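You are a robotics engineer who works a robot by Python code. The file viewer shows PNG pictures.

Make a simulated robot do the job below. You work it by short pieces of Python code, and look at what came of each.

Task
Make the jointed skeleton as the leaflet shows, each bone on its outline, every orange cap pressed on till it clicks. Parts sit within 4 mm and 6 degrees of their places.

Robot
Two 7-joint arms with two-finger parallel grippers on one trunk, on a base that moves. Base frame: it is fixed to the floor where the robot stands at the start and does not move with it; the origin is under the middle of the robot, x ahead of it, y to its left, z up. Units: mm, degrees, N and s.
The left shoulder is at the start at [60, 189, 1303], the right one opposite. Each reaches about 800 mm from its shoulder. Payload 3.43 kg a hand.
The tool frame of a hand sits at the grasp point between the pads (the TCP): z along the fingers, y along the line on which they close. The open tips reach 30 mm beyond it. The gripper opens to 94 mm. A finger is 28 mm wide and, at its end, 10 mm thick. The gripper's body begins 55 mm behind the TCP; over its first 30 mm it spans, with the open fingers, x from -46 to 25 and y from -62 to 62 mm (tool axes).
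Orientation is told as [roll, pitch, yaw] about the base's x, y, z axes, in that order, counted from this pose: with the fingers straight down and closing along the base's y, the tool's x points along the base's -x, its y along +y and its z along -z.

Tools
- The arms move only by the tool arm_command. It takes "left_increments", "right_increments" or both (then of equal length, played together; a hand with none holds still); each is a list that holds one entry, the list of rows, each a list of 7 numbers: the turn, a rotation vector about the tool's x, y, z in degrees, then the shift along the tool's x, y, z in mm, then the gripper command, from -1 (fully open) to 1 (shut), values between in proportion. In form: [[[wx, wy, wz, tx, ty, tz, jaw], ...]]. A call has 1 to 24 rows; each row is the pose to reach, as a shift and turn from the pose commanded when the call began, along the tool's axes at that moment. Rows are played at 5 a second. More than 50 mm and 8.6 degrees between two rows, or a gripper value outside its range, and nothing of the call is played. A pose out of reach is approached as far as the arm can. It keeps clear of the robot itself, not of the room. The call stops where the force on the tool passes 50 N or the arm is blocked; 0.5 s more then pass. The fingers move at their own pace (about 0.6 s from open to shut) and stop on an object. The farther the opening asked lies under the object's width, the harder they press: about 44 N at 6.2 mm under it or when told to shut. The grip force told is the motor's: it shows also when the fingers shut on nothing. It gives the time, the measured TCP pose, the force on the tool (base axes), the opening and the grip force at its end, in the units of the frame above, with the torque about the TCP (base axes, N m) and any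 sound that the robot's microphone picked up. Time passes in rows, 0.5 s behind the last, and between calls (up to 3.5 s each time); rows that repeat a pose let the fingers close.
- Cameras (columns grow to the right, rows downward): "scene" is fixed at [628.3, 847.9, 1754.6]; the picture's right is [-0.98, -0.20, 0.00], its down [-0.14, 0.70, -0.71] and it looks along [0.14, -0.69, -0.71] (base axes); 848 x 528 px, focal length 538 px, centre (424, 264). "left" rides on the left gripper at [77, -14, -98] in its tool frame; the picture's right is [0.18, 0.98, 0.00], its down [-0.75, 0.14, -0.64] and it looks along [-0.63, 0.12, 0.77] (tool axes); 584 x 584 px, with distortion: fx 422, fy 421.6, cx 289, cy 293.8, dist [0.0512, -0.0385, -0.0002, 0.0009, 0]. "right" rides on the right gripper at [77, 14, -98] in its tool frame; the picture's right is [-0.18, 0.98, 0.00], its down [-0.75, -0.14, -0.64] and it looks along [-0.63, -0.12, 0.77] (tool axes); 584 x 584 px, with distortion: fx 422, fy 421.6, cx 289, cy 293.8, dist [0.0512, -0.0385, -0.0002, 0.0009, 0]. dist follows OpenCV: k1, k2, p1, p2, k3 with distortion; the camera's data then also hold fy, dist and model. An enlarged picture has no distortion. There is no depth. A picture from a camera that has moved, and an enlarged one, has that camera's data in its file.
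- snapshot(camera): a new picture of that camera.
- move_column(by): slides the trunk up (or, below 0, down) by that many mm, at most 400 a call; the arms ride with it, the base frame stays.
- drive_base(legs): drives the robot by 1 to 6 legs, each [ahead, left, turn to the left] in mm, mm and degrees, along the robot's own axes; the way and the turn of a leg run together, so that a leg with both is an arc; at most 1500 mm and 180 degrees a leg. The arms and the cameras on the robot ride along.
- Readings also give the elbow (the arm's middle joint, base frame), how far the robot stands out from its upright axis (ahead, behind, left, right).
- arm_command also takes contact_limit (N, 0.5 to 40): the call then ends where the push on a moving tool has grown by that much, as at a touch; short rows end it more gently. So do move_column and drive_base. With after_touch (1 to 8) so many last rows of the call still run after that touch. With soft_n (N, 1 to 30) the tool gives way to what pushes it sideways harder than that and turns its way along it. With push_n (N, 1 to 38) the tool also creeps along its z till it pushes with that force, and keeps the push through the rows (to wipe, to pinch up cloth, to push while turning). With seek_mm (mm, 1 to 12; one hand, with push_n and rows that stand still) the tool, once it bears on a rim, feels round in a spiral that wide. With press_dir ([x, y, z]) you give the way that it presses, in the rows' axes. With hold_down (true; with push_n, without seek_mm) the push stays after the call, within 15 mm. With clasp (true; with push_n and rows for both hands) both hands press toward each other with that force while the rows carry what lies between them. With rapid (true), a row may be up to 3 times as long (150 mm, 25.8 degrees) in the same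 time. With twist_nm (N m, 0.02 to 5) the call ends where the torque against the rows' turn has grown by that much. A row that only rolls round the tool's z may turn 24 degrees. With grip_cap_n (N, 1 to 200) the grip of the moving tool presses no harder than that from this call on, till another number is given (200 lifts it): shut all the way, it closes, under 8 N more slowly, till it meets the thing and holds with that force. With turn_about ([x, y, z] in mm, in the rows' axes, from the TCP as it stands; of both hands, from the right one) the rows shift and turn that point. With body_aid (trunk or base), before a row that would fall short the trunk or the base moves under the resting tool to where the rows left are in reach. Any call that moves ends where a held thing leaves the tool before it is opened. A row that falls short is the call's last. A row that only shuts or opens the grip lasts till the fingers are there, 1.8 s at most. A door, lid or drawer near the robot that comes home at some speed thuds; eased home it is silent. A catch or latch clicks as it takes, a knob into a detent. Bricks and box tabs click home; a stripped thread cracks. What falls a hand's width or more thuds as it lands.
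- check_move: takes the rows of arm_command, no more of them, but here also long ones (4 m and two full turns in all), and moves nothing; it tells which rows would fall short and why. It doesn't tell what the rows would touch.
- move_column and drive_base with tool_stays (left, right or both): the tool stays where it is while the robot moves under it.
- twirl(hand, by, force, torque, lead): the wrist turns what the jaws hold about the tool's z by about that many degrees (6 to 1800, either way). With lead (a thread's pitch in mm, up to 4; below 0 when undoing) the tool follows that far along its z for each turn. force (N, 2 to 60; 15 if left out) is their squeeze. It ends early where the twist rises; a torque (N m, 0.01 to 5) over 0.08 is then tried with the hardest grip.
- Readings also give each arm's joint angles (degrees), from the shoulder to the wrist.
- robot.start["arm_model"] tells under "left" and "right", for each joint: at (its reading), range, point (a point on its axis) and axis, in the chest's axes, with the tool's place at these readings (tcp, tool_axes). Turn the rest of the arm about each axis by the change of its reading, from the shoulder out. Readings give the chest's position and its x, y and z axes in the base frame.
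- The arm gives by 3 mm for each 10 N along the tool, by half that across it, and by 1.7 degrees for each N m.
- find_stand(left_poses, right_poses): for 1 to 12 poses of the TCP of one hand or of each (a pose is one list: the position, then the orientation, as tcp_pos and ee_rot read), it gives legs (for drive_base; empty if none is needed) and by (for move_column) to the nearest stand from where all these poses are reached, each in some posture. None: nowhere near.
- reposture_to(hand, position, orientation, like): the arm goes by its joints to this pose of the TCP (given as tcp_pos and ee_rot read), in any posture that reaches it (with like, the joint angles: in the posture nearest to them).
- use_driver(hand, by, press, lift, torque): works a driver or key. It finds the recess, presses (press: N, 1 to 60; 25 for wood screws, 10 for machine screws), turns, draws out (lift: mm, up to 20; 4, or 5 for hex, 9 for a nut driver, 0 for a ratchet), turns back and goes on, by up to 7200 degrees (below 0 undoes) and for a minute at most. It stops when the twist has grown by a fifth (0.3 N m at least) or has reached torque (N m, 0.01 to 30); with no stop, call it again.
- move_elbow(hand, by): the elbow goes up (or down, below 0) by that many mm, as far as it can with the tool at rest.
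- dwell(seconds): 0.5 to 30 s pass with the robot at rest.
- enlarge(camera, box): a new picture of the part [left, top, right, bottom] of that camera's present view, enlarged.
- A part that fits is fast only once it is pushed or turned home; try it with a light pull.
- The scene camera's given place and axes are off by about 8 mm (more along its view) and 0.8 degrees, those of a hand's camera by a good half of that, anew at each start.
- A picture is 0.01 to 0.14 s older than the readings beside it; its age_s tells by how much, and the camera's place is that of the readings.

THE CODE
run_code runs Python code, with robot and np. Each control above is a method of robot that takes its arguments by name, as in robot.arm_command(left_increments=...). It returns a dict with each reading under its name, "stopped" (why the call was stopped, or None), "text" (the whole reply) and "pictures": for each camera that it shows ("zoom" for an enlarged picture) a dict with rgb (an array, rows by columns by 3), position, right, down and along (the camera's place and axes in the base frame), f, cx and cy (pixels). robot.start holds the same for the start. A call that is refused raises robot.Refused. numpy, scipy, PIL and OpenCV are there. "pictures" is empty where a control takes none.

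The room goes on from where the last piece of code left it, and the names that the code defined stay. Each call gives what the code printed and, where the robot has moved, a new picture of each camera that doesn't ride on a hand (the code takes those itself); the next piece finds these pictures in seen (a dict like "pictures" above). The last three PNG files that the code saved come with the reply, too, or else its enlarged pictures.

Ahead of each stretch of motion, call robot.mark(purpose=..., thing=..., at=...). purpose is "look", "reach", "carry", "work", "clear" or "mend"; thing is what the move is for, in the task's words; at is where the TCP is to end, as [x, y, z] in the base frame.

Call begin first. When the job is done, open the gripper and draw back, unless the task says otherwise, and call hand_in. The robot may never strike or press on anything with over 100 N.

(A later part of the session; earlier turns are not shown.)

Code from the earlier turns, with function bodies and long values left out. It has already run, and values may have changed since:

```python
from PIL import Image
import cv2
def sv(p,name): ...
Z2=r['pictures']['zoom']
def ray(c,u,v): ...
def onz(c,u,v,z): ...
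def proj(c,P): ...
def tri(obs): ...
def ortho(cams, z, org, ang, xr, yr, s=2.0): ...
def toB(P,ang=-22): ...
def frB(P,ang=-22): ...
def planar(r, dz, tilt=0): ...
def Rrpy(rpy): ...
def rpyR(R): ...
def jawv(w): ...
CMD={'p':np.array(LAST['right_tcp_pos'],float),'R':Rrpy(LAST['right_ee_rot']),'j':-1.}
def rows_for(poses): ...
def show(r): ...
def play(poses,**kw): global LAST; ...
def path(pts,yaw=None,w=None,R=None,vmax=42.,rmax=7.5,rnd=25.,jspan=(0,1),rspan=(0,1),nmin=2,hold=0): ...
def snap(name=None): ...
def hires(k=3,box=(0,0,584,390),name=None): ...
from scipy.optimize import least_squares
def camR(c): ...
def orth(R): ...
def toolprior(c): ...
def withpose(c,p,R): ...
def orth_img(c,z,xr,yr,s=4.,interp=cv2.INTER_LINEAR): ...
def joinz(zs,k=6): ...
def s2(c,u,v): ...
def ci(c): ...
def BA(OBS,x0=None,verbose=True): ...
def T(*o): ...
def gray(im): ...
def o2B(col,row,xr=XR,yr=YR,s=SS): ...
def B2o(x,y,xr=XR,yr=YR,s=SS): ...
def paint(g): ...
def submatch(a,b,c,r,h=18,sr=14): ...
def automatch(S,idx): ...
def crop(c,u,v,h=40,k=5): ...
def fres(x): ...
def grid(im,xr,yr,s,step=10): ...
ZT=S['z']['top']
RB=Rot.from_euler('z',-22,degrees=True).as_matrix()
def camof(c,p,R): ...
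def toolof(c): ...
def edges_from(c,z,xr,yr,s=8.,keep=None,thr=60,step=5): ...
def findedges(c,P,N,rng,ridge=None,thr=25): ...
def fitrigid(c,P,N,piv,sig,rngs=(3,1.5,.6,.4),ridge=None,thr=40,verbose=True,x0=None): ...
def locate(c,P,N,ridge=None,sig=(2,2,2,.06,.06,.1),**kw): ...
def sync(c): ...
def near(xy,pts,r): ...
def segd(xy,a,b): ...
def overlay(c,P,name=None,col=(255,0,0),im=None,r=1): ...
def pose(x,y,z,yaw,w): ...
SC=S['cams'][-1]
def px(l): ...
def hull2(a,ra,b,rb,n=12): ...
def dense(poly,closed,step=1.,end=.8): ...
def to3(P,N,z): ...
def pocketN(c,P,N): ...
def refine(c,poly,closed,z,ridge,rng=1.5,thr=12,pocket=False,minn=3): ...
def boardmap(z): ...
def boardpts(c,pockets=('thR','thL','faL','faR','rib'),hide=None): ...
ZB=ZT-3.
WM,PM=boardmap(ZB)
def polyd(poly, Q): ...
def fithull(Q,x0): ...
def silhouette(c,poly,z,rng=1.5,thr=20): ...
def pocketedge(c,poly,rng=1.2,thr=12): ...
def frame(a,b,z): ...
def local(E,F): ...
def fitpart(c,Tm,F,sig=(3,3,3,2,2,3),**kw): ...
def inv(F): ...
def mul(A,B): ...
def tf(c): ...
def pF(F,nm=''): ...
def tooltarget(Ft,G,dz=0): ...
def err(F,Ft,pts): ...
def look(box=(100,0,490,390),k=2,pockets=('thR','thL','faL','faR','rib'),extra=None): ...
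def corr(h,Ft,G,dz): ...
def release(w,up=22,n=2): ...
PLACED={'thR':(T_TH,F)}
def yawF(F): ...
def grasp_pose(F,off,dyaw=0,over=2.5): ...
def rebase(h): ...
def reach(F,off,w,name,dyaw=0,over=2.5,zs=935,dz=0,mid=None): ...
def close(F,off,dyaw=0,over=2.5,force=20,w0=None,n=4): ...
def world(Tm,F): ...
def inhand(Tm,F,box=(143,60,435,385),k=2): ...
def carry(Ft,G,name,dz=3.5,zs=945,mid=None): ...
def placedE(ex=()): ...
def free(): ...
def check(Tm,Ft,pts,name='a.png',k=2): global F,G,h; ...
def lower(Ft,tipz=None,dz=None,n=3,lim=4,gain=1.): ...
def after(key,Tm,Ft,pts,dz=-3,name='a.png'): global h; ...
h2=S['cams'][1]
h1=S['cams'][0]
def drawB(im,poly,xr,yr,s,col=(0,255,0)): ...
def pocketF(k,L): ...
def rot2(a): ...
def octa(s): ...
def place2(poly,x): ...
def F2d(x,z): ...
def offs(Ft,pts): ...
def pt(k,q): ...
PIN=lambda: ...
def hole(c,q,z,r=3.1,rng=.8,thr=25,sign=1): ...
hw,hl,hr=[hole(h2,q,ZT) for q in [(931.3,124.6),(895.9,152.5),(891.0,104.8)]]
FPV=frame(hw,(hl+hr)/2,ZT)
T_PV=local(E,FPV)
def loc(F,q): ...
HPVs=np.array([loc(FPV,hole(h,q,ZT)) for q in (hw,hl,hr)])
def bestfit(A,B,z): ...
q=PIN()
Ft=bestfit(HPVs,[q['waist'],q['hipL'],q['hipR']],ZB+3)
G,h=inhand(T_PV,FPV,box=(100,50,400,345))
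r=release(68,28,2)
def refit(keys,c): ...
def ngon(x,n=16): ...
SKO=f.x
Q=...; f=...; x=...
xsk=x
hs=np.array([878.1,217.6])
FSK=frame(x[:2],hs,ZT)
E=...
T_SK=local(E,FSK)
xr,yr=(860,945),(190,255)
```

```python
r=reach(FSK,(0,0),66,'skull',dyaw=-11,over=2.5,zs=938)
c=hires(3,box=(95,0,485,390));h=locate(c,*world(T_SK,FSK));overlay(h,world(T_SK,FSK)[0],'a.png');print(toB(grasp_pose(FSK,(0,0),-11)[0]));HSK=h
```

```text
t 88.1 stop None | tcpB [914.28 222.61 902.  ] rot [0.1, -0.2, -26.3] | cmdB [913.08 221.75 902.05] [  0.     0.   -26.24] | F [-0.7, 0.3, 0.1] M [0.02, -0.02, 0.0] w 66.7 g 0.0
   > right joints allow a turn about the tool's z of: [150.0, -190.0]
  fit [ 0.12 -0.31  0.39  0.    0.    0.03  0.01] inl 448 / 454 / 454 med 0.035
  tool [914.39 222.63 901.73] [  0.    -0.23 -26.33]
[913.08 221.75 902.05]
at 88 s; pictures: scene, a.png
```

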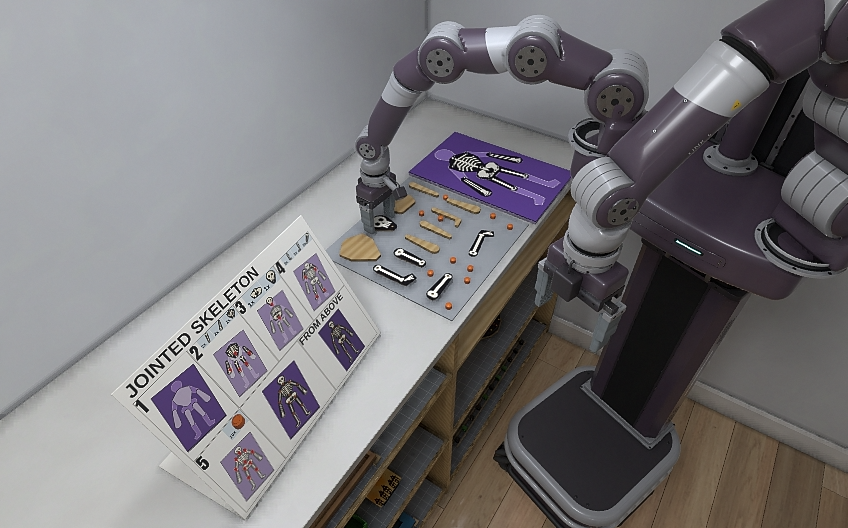

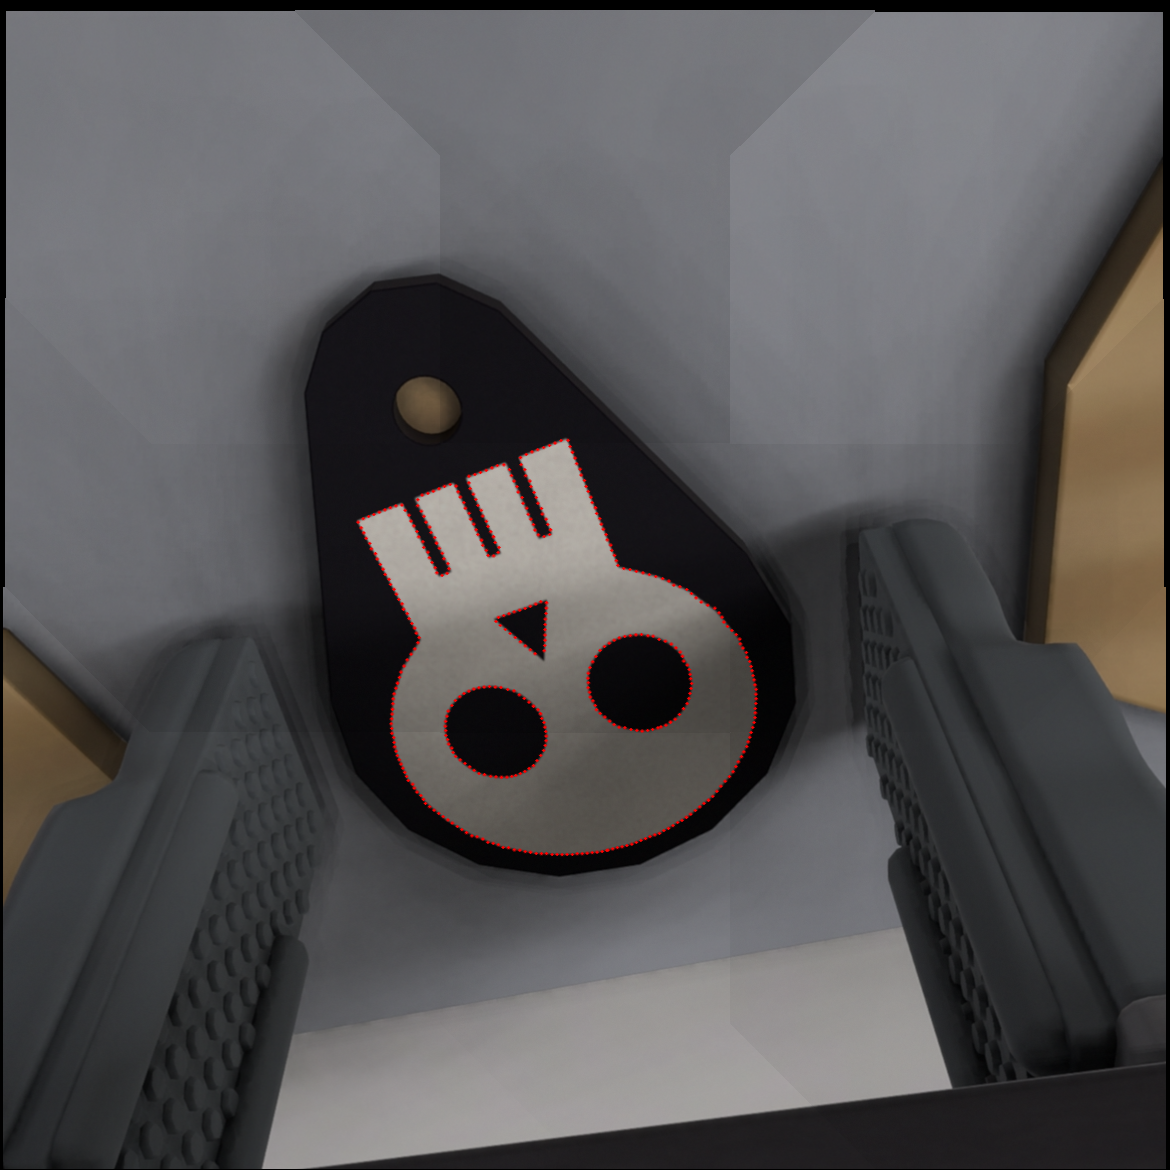

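```python
def darkhole(c,q,z):
    q=np.array(q,float)
    for _ in range(2):
        t=np.radians(np.arange(0,360,6));N=np.c_[np.cos(t),np.sin(t)];P3,N3=to3(q+3.2*N,-N,z);far=((P3-c['position'])*N3).sum(1)<0;P3[far,2]-=3
        tg,n,sc,ok=findedges(c,P3,N3,.8,None,15);Q=np.array([toB(onz(c,u,v,zz))[:2] for (u,v),zz in zip(tg[ok],P3[ok,2])])
        s=least_squares(lambda x:np.linalg.norm(Q-x[:2],axis=1)-x[2],np.r_[q,3.2],loss='cauchy',f_scale=.06);q=s.x[:2]
    print('  hole',s.x,len(Q),'med %.3f'%np.median(np.abs(s.fun)));return q
hs=darkhole(h,hs,ZT);HS=loc(FSK,hs);print(HS)
E=edges_from(h,ZT,(880,942),(195,250),thr=30,keep=lambda xy:((np.linalg.norm(xy-xsk[:2],axis=1)<24.5)|(segd(xy,xsk[:2],(890,219))<14))&~near(xy,[hs],5));T_SK=local(E,FSK);print(len(E[0]))
q=PIN();an=np.degrees(np.arctan2(*(SKO[:2]-q['neck'])[::-1]));print(an)
an=-1.4-np.degrees(np.arctan2(-HS[1],-HS[0]))
Ft=F2d([*(q['neck']-rot2(an)@HS),an],ZB+3);pF(Ft)
rebase(h)
r=close(FSK,(0,0),-11,over=2.6,w0=60,force=20)
G,h=inhand(T_SK,FSK,box=(143,60,435,352))
if 49<r['right_gripper_width']<56:
    r=carry(Ft,G,'skull',dz=13)
    check(T_SK,Ft,[HS,(0,0)])
```

```text
hole [878.41 217.49   3.28] 60 med 0.013
[-34.93  -0.14]
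452
-1.8670634985778236
   [ 932.26 -123.11  874.55] [ 0.    0.   -1.63]
t 89.9 stop None | tcpB [914.24 220.86 901.9 ] rot [-0.2, 0.1, -26.3] | cmdB [913.08 221.75 901.95] [  0.     0.   -26.24] | F [0.1, -0.2, 0.8] M [0.01, 0.0, -0.01] w 52.2 g 17.2
   > right joints allow a turn about the tool's z of: [150.0, -190.0]
  fit [ 0.86 -1.63  0.57 -0.58  0.53  0.   -0.02] inl 452 / 452 / 452 med 0.004
  tool [912.4  221.72 901.1 ] [  0.55  -0.11 -26.33]
  G [-0.63 -0.17 26.55] [-0.51  0.21 11.09]
t 93.2 stop None | tcpB [ 931.53 -124.4   914.3 ] rot [-0.3, -0.1, -34.7] | cmdB [ 931.58 -123.03  914.1 ] [  0.     0.   -34.72] | F [0.4, -0.7, 0.1] M [-0.02, 0.0, -0.01] w 52.2 g 17.3
   > right joints allow a turn about the tool's z of: [180.0, -160.0]
  fit [ 0.18  0.01  0.33 -0.    0.02 -0.11  0.01] inl 599 / 634 / 5155 med 0.024
  tool [ 931.47 -124.35  914.12] [ -0.22  -0.09 -34.53]
  fit [ 0.02 -0.01 -0.   -0.02  0.04 -0.01 -0.02] inl 452 / 452 / 452 med 0.004
   [ 932.1  -124.76  887.56] [-0.77  0.19 -1.46]
   off at [-34.93  -0.14] [-0.17 -1.76 13.13]
   off at [0. 0.] [-0.16 -1.66 13.01]
  G [-0.66 -0.17 26.56]
at 93 s; pictures: scene, a.png
```

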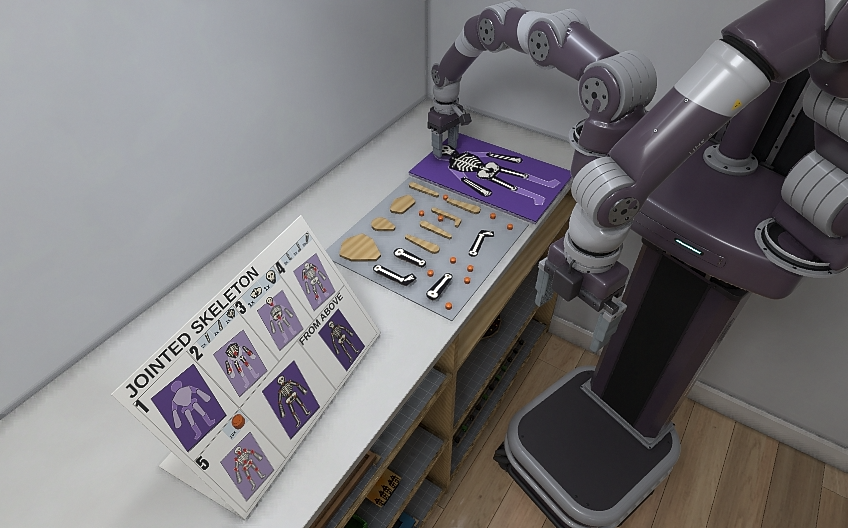

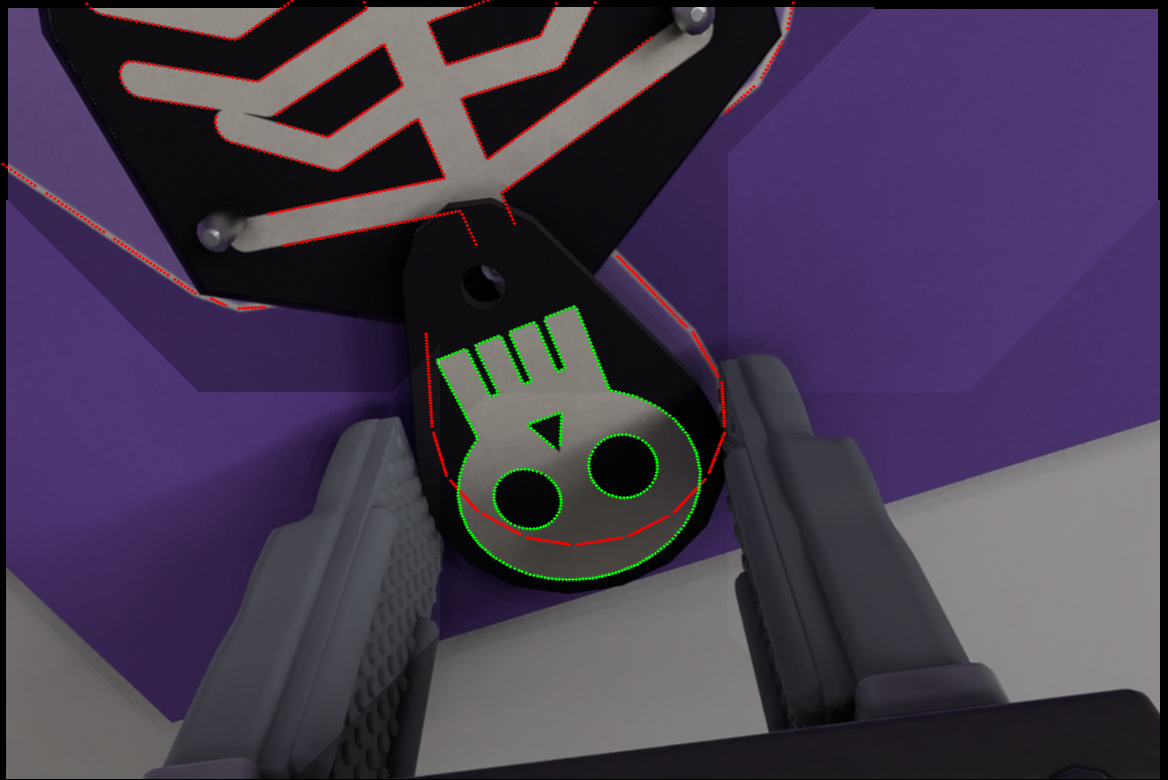

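```python
def seat(Ft,gain=.8,lim=4):
    p,R=corr(h,Ft,G,0);p0=CMD['p'].copy();p[:2]=p0[:2]+gain*(p[:2]-p0[:2]);zf=max(p[2]+.2,ZB+30.4)
    zs=[p[2]+11.3,p[2]+9.8,p[2]+7.5,p[2]+5,p[2]+2.5,zf]
    return play([(np.r_[p[:2],z],R,1.) for z in zs],contact_limit=lim)
r=seat(Ft)
check(T_SK,Ft,[HS,(0,0)])
```

```text
t 94.8 stop None | tcpB [ 931.96 -124.12  902.6 ] rot [-0.1, 0.0, -35.1] | cmdB [ 931.52 -123.3   901.95] [  0.     0.   -34.71] | F [1.0, -1.4, -0.2] M [-0.01, -0.04, -0.02] w 52.2 g 16.8
   > right joints allow a turn about the tool's z of: [180.0, -160.0]
  fit [-0.22 -0.22  0.58 -0.01  0.02 -0.13  0.  ] inl 581 / 674 / 5155 med 0.015
  tool [ 931.99 -123.25  902.11] [ -0.09  -0.01 -34.96]
  fit [-0.    0.    0.    0.    0.    0.   -0.02] inl 452 / 452 / 452 med 0.004
   [ 932.58 -123.61  875.55] [-0.64  0.25 -1.88]
   off at [-34.93  -0.14] [ 0.33 -0.35  1.15]
   off at [0. 0.] [ 0.32 -0.5   1.  ]
  G [-0.66 -0.17 26.56]
at 95 s; pictures: scene, a.png
```

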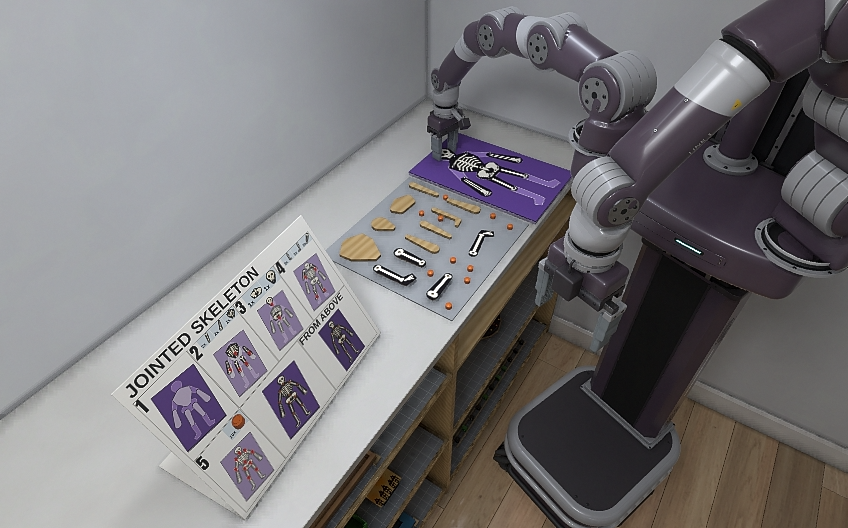

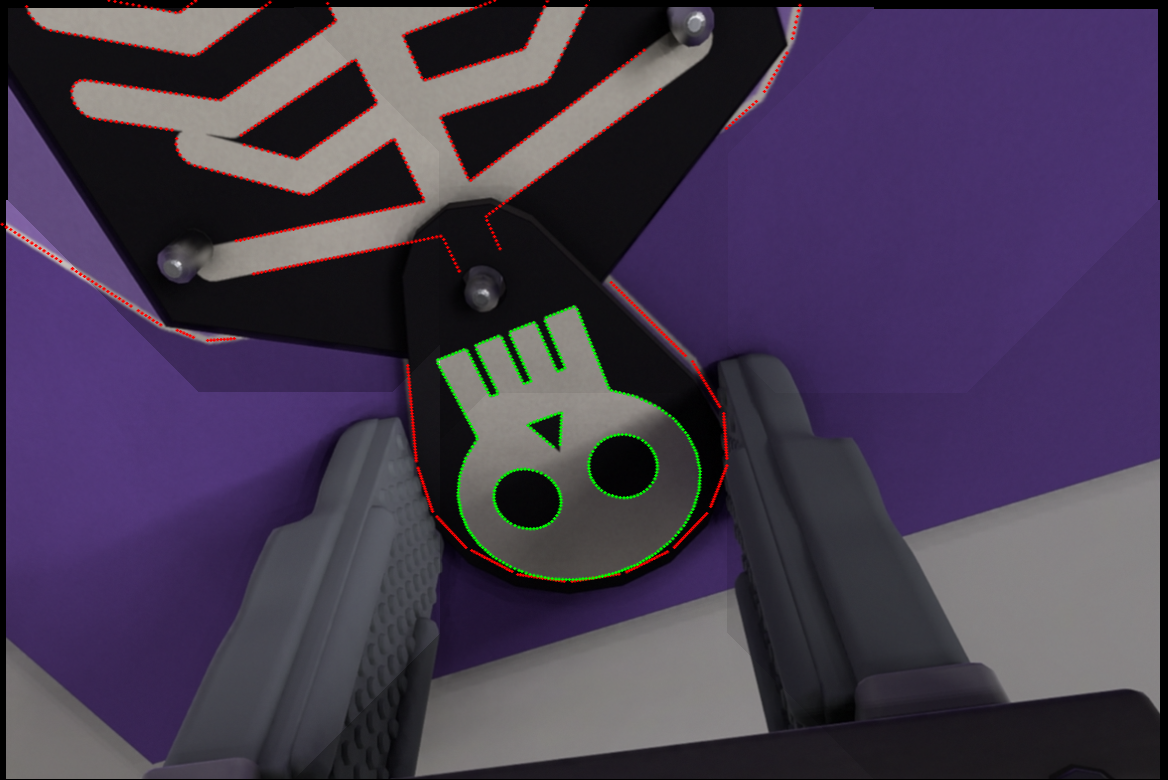

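```python
robot.mark(purpose='clear',thing='skull',at=list(CMD['p']+[0,0,28]))
r=release(60,28,2)
after('sk',T_SK,Ft,[HS,(0,0)],dz=0)
xr,yr=(725,845),(318,378)
A_=np.hstack([grid(cv2.convertScaleAbs(orth_img(c,ZT,xr,yr,7,cv2.INTER_CUBIC)[0],alpha=1.2,beta=15),xr,yr,7) for c in (h1,SC)])
P,e=tri([(h1,499,66),(SC,*s2(Z2,559,497))]);print(toB(P),e)
xr,yr=(635,705),(85,205)
B_=grid(cv2.convertScaleAbs(orth_img(SC,ZT-8,xr,yr,7,cv2.INTER_CUBIC)[0],alpha=1.2,beta=15),xr,yr,7)
Image.fromarray(np.vstack([A_,B_])).save('b.png')
```

```text
t 96.6 stop None | tcpB [ 930.9  -123.36  930.7 ] rot [-0.1, 0.1, -35.1] | cmdB [ 931.52 -123.3   929.95] [  0.     0.   -34.71] | F [-0.7, -0.1, -0.1] M [-0.01, 0.0, 0.02] w 60.0 g 0.0
   > right joints allow a turn about the tool's z of: [180.0, -160.0]
  fit [-0.48  0.25  0.8  -0.01  0.01 -0.11 -0.  ] inl 647 / 709 / 5155 med 0.023
  tool [ 931.12 -122.96  929.73] [ -0.15   0.12 -34.99]
  fit [ 0.02 -0.46 -0.62  0.03  0.08 -0.27 -0.03] inl 452 / 452 / 452 med 0.004
   [ 932.45 -123.55  873.92] [-0.    0.08 -1.9 ]
   off at [-34.93  -0.14] [ 0.2  -0.28 -0.58]
   off at [0. 0.] [ 0.19 -0.45 -0.63]
[665.53 187.46 866.04] [0.0, 0.0]
at 97 s; pictures: scene, a.png, b.png
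```

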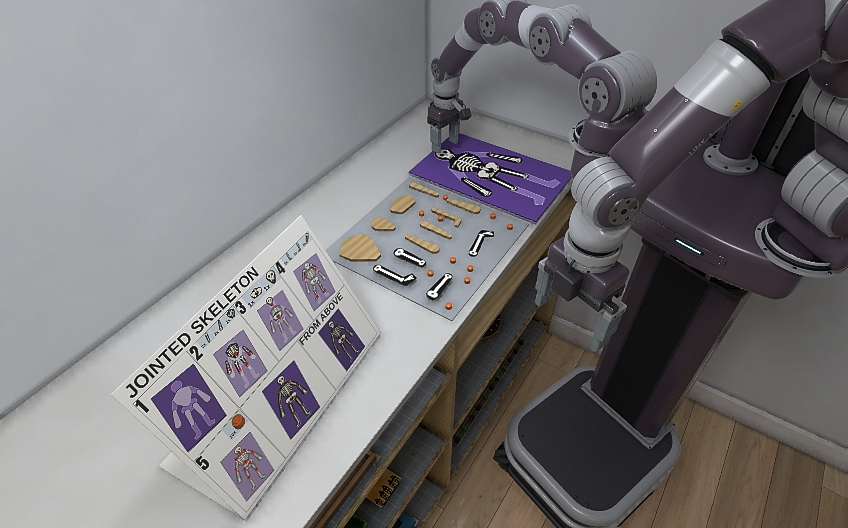

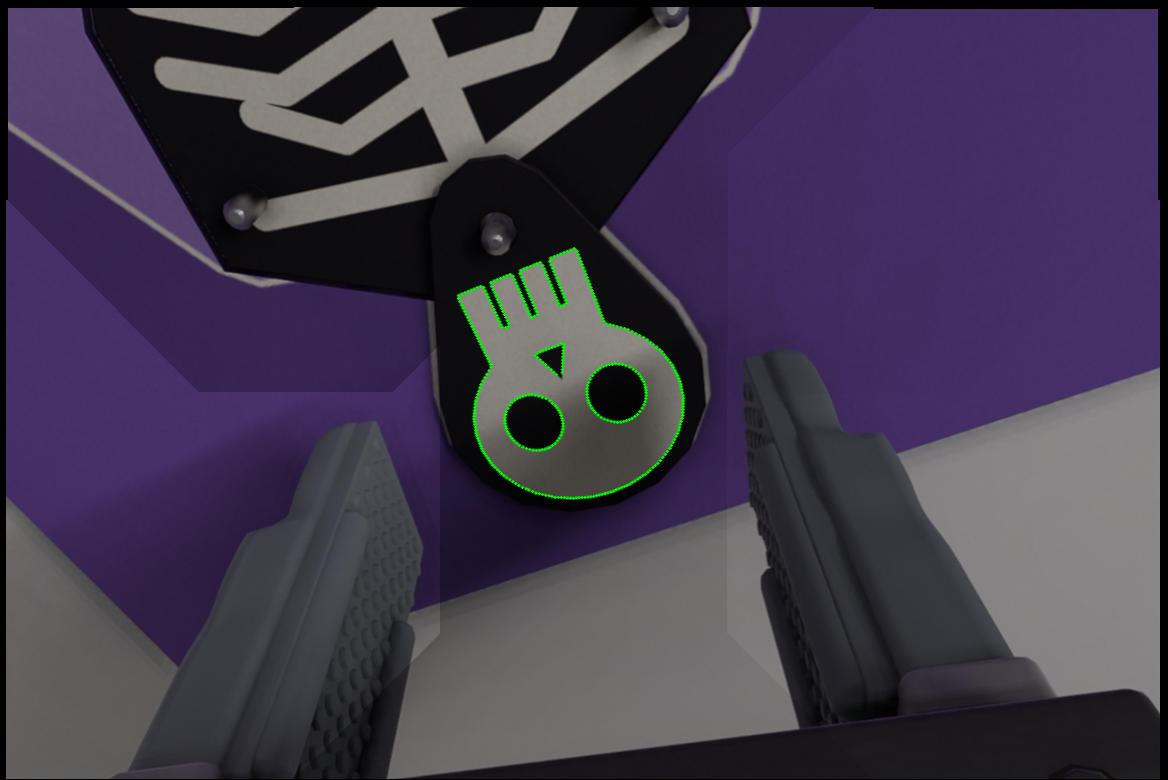

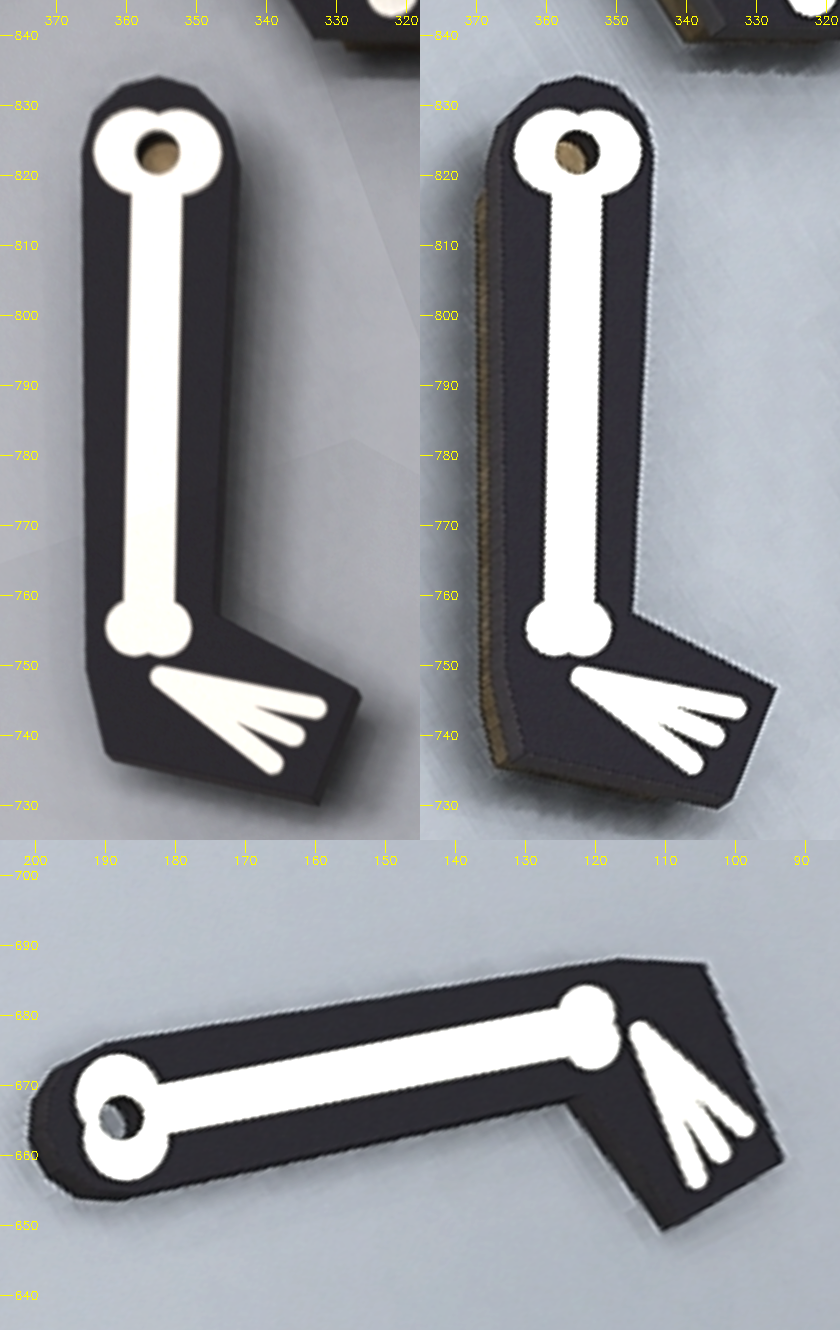

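```python
hA=hole(h1,(823.3,355.6),ZT);FSA=frame(hA,(755.4,356.9),ZT)
def shinkeep(F,sg):
    def k(xy):
        l=(np.c_[xy,np.full(len(xy),F[1][2])]@RB.T-F[1])@F[0];l=l[:,:2]*[1,sg]
        return ((segd(l,(0,0),(-68,0))<7.5)|(np.linalg.norm(l,axis=1)<9.9)|(segd(l,(-75,0),(-81,-19))<6.5))&(np.linalg.norm(l,axis=1)>4.2)
    return k
T_SA=local(edges_from(h1,ZT,(725,845),(318,378),keep=shinkeep(FSA,1)),FSA);print(len(T_SA[0]))
def shinaxis(y0):
    P=WM[0];k=(P[:,0]>630)&(P[:,0]<680)&(np.abs(P[:,1]-y0)<16);P=P[k]
    a=np.polyfit(*P[P[:,1]>y0].T,1);b=np.polyfit(*P[P[:,1]<y0].T,1);m=(a+b)/2;print(np.degrees(np.arctan(m[0])),np.polyval(m,689),np.polyval(m,620));return np.array([620,np.polyval(m,620)])
ankR=shinaxis(-152);ankL=shinaxis(-84)
q=PIN();FtR=frame(q['knR'],ankR,ZB+3);FtL=frame(q['knL'],ankL,ZB+3);pF(FtR);pF(FtL)
p,R=grasp_pose(FSA,(-46,0));p2,R2_=grasp_pose(FtR,(-46,0))
print(robot.check_move(right_increments=[rows_for([(p+[0,0,35],R,-1.),(p,R,-1.),(p+[0,0,40],R,-1.),(p2+[0,0,40],R2_,-1.),(p2,R2_,-1.)])])['text'])
r=reach(FSA,(-46,0),34,'shin with the foot to the right',over=2.5,zs=938)
c=hires(3,box=(195,20,390,385));h=locate(c,*world(T_SA,FSA));overlay(h,world(T_SA,FSA)[0],'a.png');print(toB(p));HSA=h
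```

```text
hole [823.27 355.54   3.13] 60 med 0.013
376
-1.073219338880114 -152.83312724545894 -151.5405225051282
-1.0977528863429802 -84.84933727969562 -83.52717674042842
   [ 688.91 -152.66  874.55] [ 0.    0.   -0.93]
   [690.48 -84.4  874.55] [ 0.    0.   -0.71]
every row is in reach
t 100.7 stop None | tcpB [776.22 357.72 902.9 ] rot [-0.1, 0.1, -22.9] | cmdB [777.28 356.46 902.05] [  0.     0.   -23.15] | F [0.6, 0.4, -0.7] M [-0.03, 0.0, -0.02] w 33.8 g 0.0
   > right joints allow a turn about the tool's z of: [130.0, -210.0]
  fit [ 0.67 -0.53  0.72 -0.   -0.    0.03  0.08] inl 344 / 344 / 376 med 0.010
  tool [775.74 357.67 901.93] [ -0.05   0.18 -22.98]
[777.28 356.46 902.05]
at 101 s; pictures: scene, a.png
```

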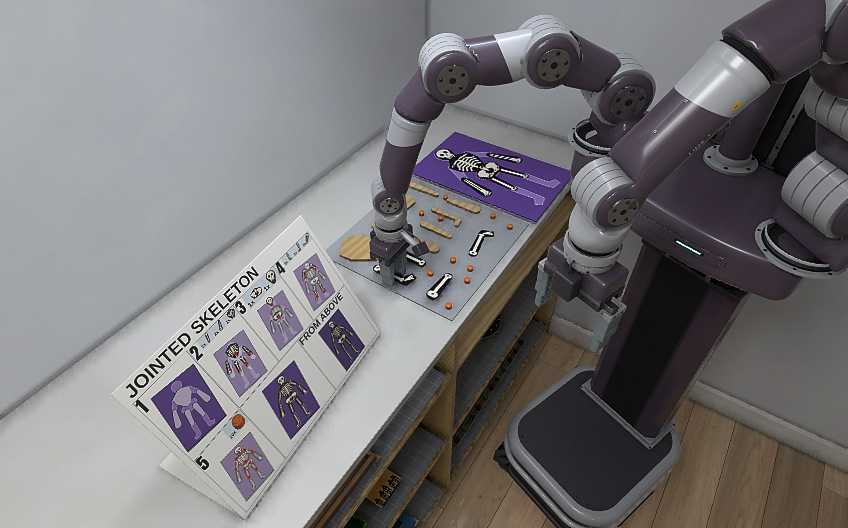

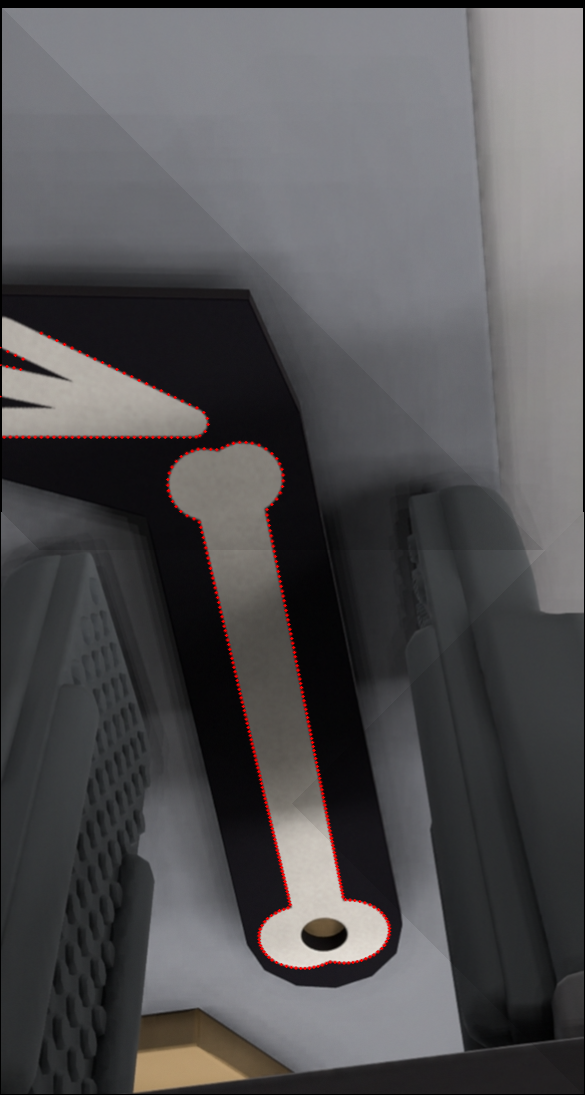

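```python
HA=loc(FSA,hole(h,hA,ZT));print(HA)
rebase(h)
r=close(FSA,(-46,0),over=2.5,w0=28,force=22)
G,h=inhand(T_SA,FSA)
Ft=(FtR[0],FtR[1]-FtR[0]@np.r_[HA,0])
if 17<r['right_gripper_width']<23:
    r=carry(Ft,G,'shin with the foot to the right',dz=13)
    check(T_SA,Ft,[HA,(-80,0)]);print(r['right_joint angles'])
```

```text
hole [823.31 355.59   3.23] 60 med 0.008
[0.04 0.05]
t 102.4 stop None | tcpB [777.43 356.06 902.1 ] rot [0.1, 0.1, -23.4] | cmdB [777.28 356.46 902.05] [  0.     0.   -23.15] | F [0.4, 0.4, 0.4] M [0.0, -0.04, 0.03] w 18.9 g 21.4
   > right joints allow a turn about the tool's z of: [130.0, -210.0]
  fit [-0.17 -0.52  0.18 -0.64  0.15 -0.34  0.07] inl 325 / 330 / 376 med 0.017
  tool [777.7  356.12 902.09] [  0.75   0.24 -23.06]
  G [-45.69  -0.1   27.34] [-0.75 -0.24 -0.08]
t 107.3 stop None | tcpB [ 644.04 -153.08  915.4 ] rot [0.0, 0.0, -22.9] | cmdB [ 643.3  -152.3   915.09] [  0.     0.   -22.84] | F [0.2, -0.2, 0.7] M [0.01, 0.0, 0.0] w 18.9 g 21.1
   > right joints allow a turn about the tool's z of: [360.0, -280.0]
  fit [-0.64  0.1  -0.3  -0.01 -0.08  0.08 -0.21] inl 539 / 714 / 5607 med 0.059
  tool [ 644.55 -152.9   915.01] [  0.04   0.16 -22.95]
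  fit [ 0.13 -0.02  0.   -0.05  0.06 -0.21  0.07] inl 326 / 331 / 376 med 0.012
   [ 690.28 -153.86  887.51] [-0.78 -0.04 -1.25]
   off at [0.04 0.05] [ 1.41 -1.15 12.95]
   off at [-80.   0.] [ 1.42 -0.71 12.9 ]
  G [-45.82  -0.22  27.37]
[122.2, 51.7, 28.5, 103.1, -1.4, -3.3, -50.1]
at 107 s; pictures: scene, a.png
```

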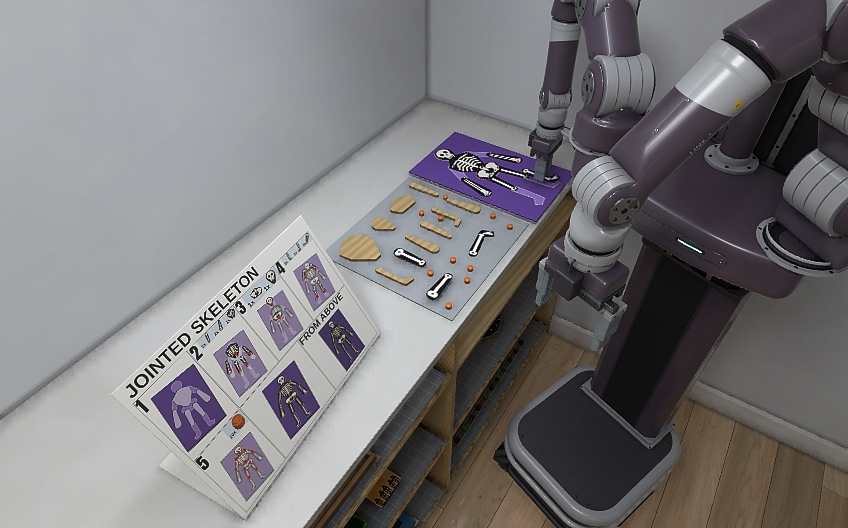

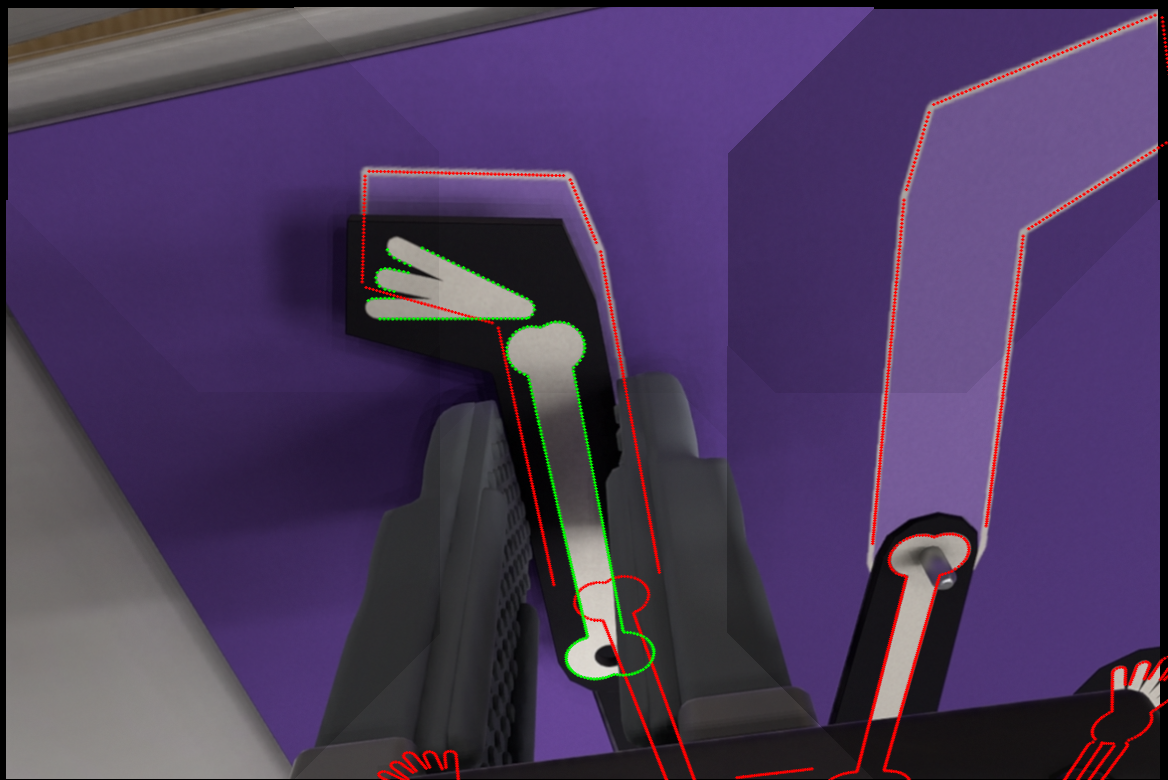

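```python
r=seat(Ft,gain=.85)
check(T_SA,Ft,[HA,(-80,0)])
```

```text
t 109.0 stop None | tcpB [ 641.96 -151.66  903.4 ] rot [0.0, 0.0, -22.9] | cmdB [ 643.36 -152.45  902.29] [  0.     0.   -22.63] | F [0.4, 0.5, -0.2] M [0.01, 0.01, -0.01] w 18.9 g 21.0
   > right joints allow a turn about the tool's z of: [360.0, -280.0]
  fit [-0.2   0.13  1.25 -0.01 -0.07 -0.05  0.25] inl 510 / 643 / 5607 med 0.060
  tool [ 642.4  -151.96  901.66] [  0.06   0.13 -22.83]
  fit [ 0.    0.    0.    0.01  0.   -0.01  0.06] inl 320 / 325 / 376 med 0.012
   [ 688.15 -152.82  874.18] [-0.75 -0.07 -1.13]
   off at [0.04 0.05] [-0.72 -0.11 -0.37]
   off at [-80.   0.] [-0.71  0.17 -0.46]
  G [-45.82  -0.23  27.37]
at 109 s; pictures: scene, a.png
```

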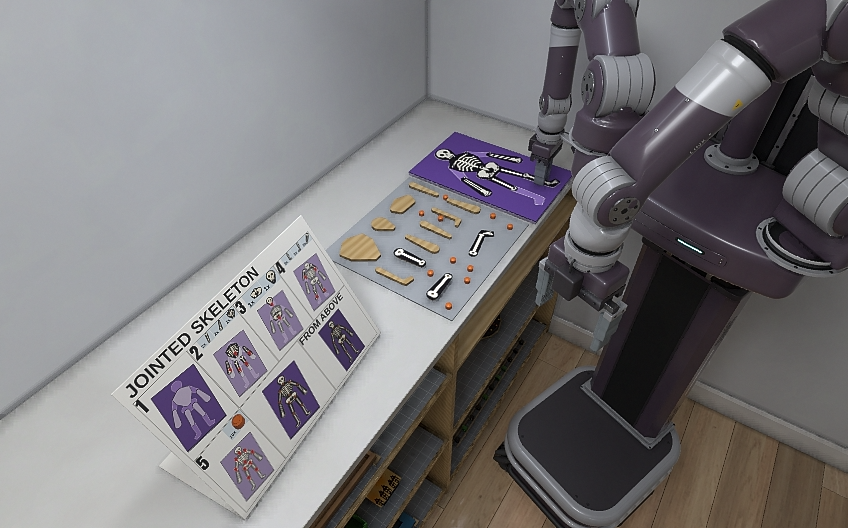

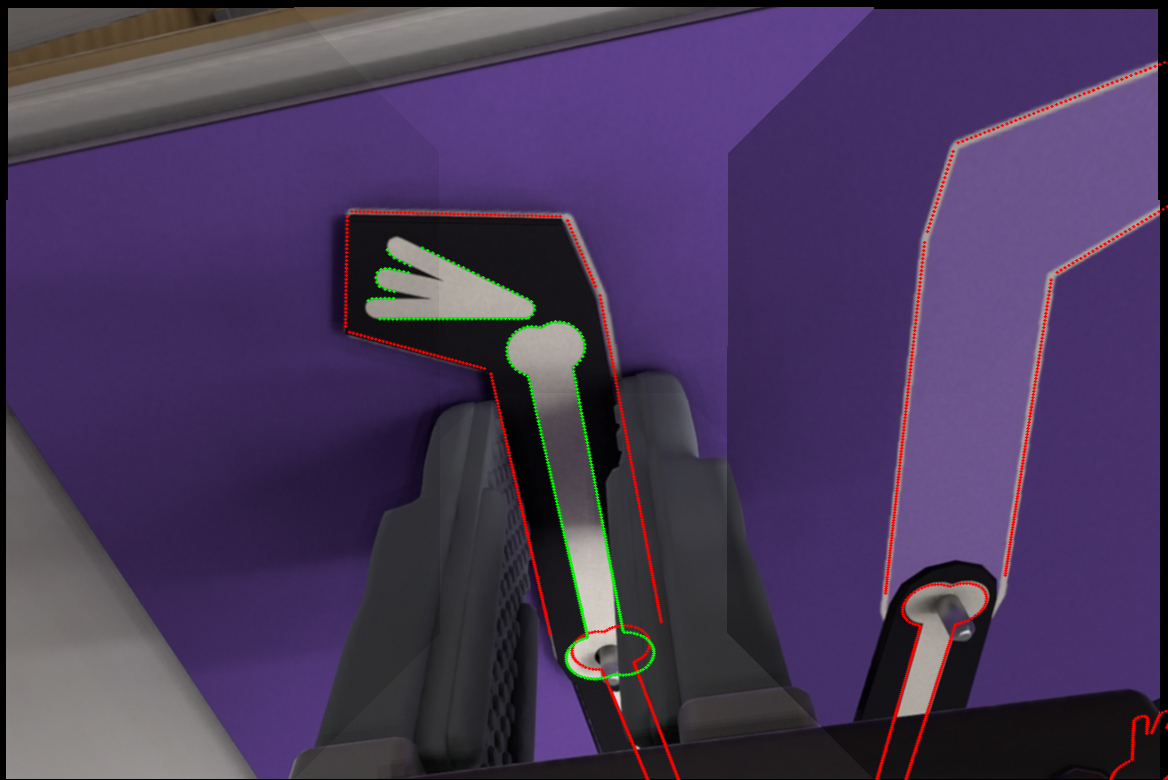

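```python
robot.mark(purpose='clear',thing='shin with the foot to the right',at=list(CMD['p']+[0,0,28]))
r=release(32,28,2)
after('shR',T_SA,Ft,[HA,(-80,0)],dz=0,name='b.png')
refit(['thL','thR'],h)
T_SB=(T_SA[0]*[1,-1,1],T_SA[1]*[1,-1,1]);ZSB=ZT-8.3
FSB=fitpart(SC,T_SB,frame((665.5,187.5),(678.3,120.6),ZSB),sig=(3,3,.01,.01,.01,3));pF(FSB)
Fx=fitpart(h1,T_SB,FSB,sig=(3,3,.01,.01,.01,3));pF(Fx)
p,R=grasp_pose(FSB,(-46,0))
print(robot.check_move(right_increments=[rows_for([(p+[0,0,40],R,-1.),(p,R,-1.)])])['text'])
```

```text
t 110.7 stop None | tcpB [ 641.2  -152.18  930.4 ] rot [0.0, 0.1, -22.9] | cmdB [ 643.36 -152.45  930.29] [  0.     0.   -22.63] | F [-0.9, 0.3, -0.1] M [-0.02, 0.01, 0.01] w 31.9 g 0.0
   > right joints allow a turn about the tool's z of: [360.0, -280.0]
  fit [-0.74 -0.19  0.16 -0.04  0.04  0.06 -0.06] inl 880 / 1256 / 5607 med 0.078
  tool [ 642.15 -151.65  930.24] [  0.19   0.09 -22.95]
  fit [-0.4  -0.27 -0.49 -0.06 -0.03 -0.29  0.04] inl 370 / 374 / 376 med 0.008
   [ 688.61 -153.33  874.1 ] [-0.04 -0.05 -1.22]
   off at [0.04 0.05] [-0.26 -0.62 -0.45]
   off at [-80.   0.] [-0.25 -0.22 -0.52]
  fit [-0.04  0.38 -0.    0.   -0.   -0.01 -0.05] inl 183 / 186 / 345 med 0.006
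   thL [-0.18  0.34  0.  ] -0.007112604364284181
  fit [ 0.4  -0.14  0.    0.    0.    0.21 -0.06] inl 182 / 194 / 345 med 0.004
   thR [0.4  0.16 0.  ] 0.2132069609777485
  fit [ 0.1  -0.28  0.   -0.   -0.    0.13  0.07] inl 376 / 376 / 376 med 0.016
   [665.6  187.26 866.25] [ -0.     0.   100.97]
  fit [ 0.07  0.19  0.   -0.    0.    0.01  0.06] inl 193 / 193 / 376 med 0.007
   [665.58 187.47 866.25] [ -0.     0.   100.97]
every row is in reach
at 111 s; pictures: scene, b.png
```

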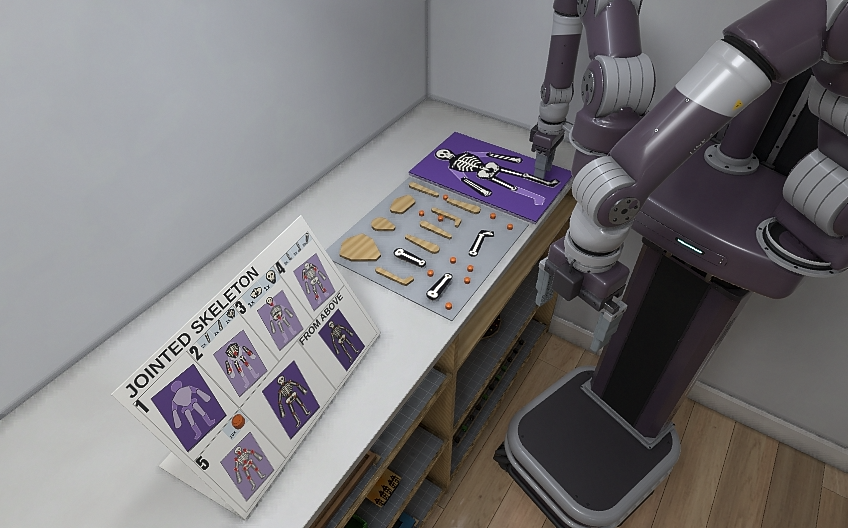

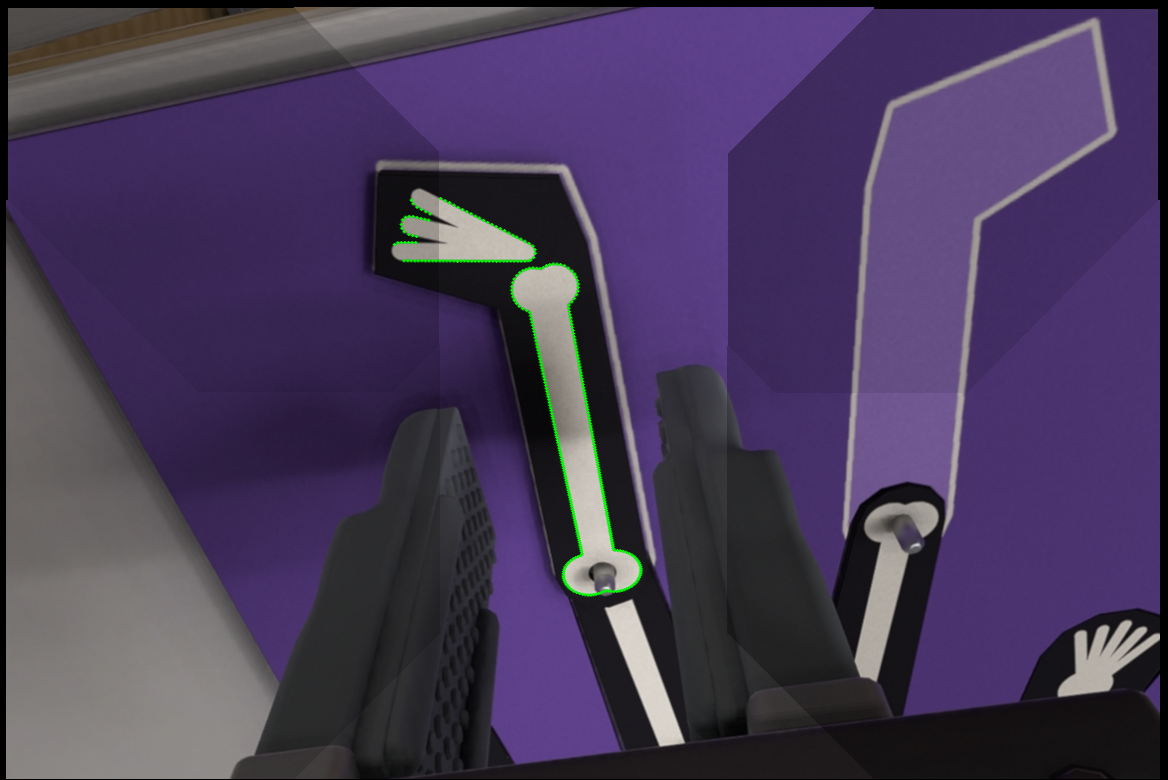

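```python
r=reach(FSB,(-45,0),33,'shin with the foot to the left',over=2.7,zs=935,dz=2.7)
c=hires(3,box=(160,20,480,385));h=locate(c,*world(T_SB,FSB));overlay(h,world(T_SB,FSB)[0],'a.png');print(toB(grasp_pose(FSB,(-45,0),over=2.7)[0]));HSB=h
HB=loc(FSB,hole(h,toB(FSB[1])[:2],ZSB));print(HB)
```

```text
t 116.3 stop None | tcpB [673.46 141.7  897.2 ] rot [0.0, 0.2, 79.2] | cmdB [674.16 143.09 896.25] [ 0.    0.   78.97] | F [0.1, -0.8, -0.3] M [0.05, -0.03, 0.03] w 32.9 g 0.0
   > right joints allow a turn about the tool's z of: [260.0, -80.0]
  fit [-0.12 -0.82  0.79  0.   -0.    0.1   0.08] inl 376 / 376 / 376 med 0.010
  tool [672.85 142.34 896.04] [ 0.06  0.23 79.03]
[674.16 143.09 893.55]
  hole [665.52 187.32   3.22] 60 med 0.005
[0.07 0.06]
at 116 s; pictures: scene, a.png
```

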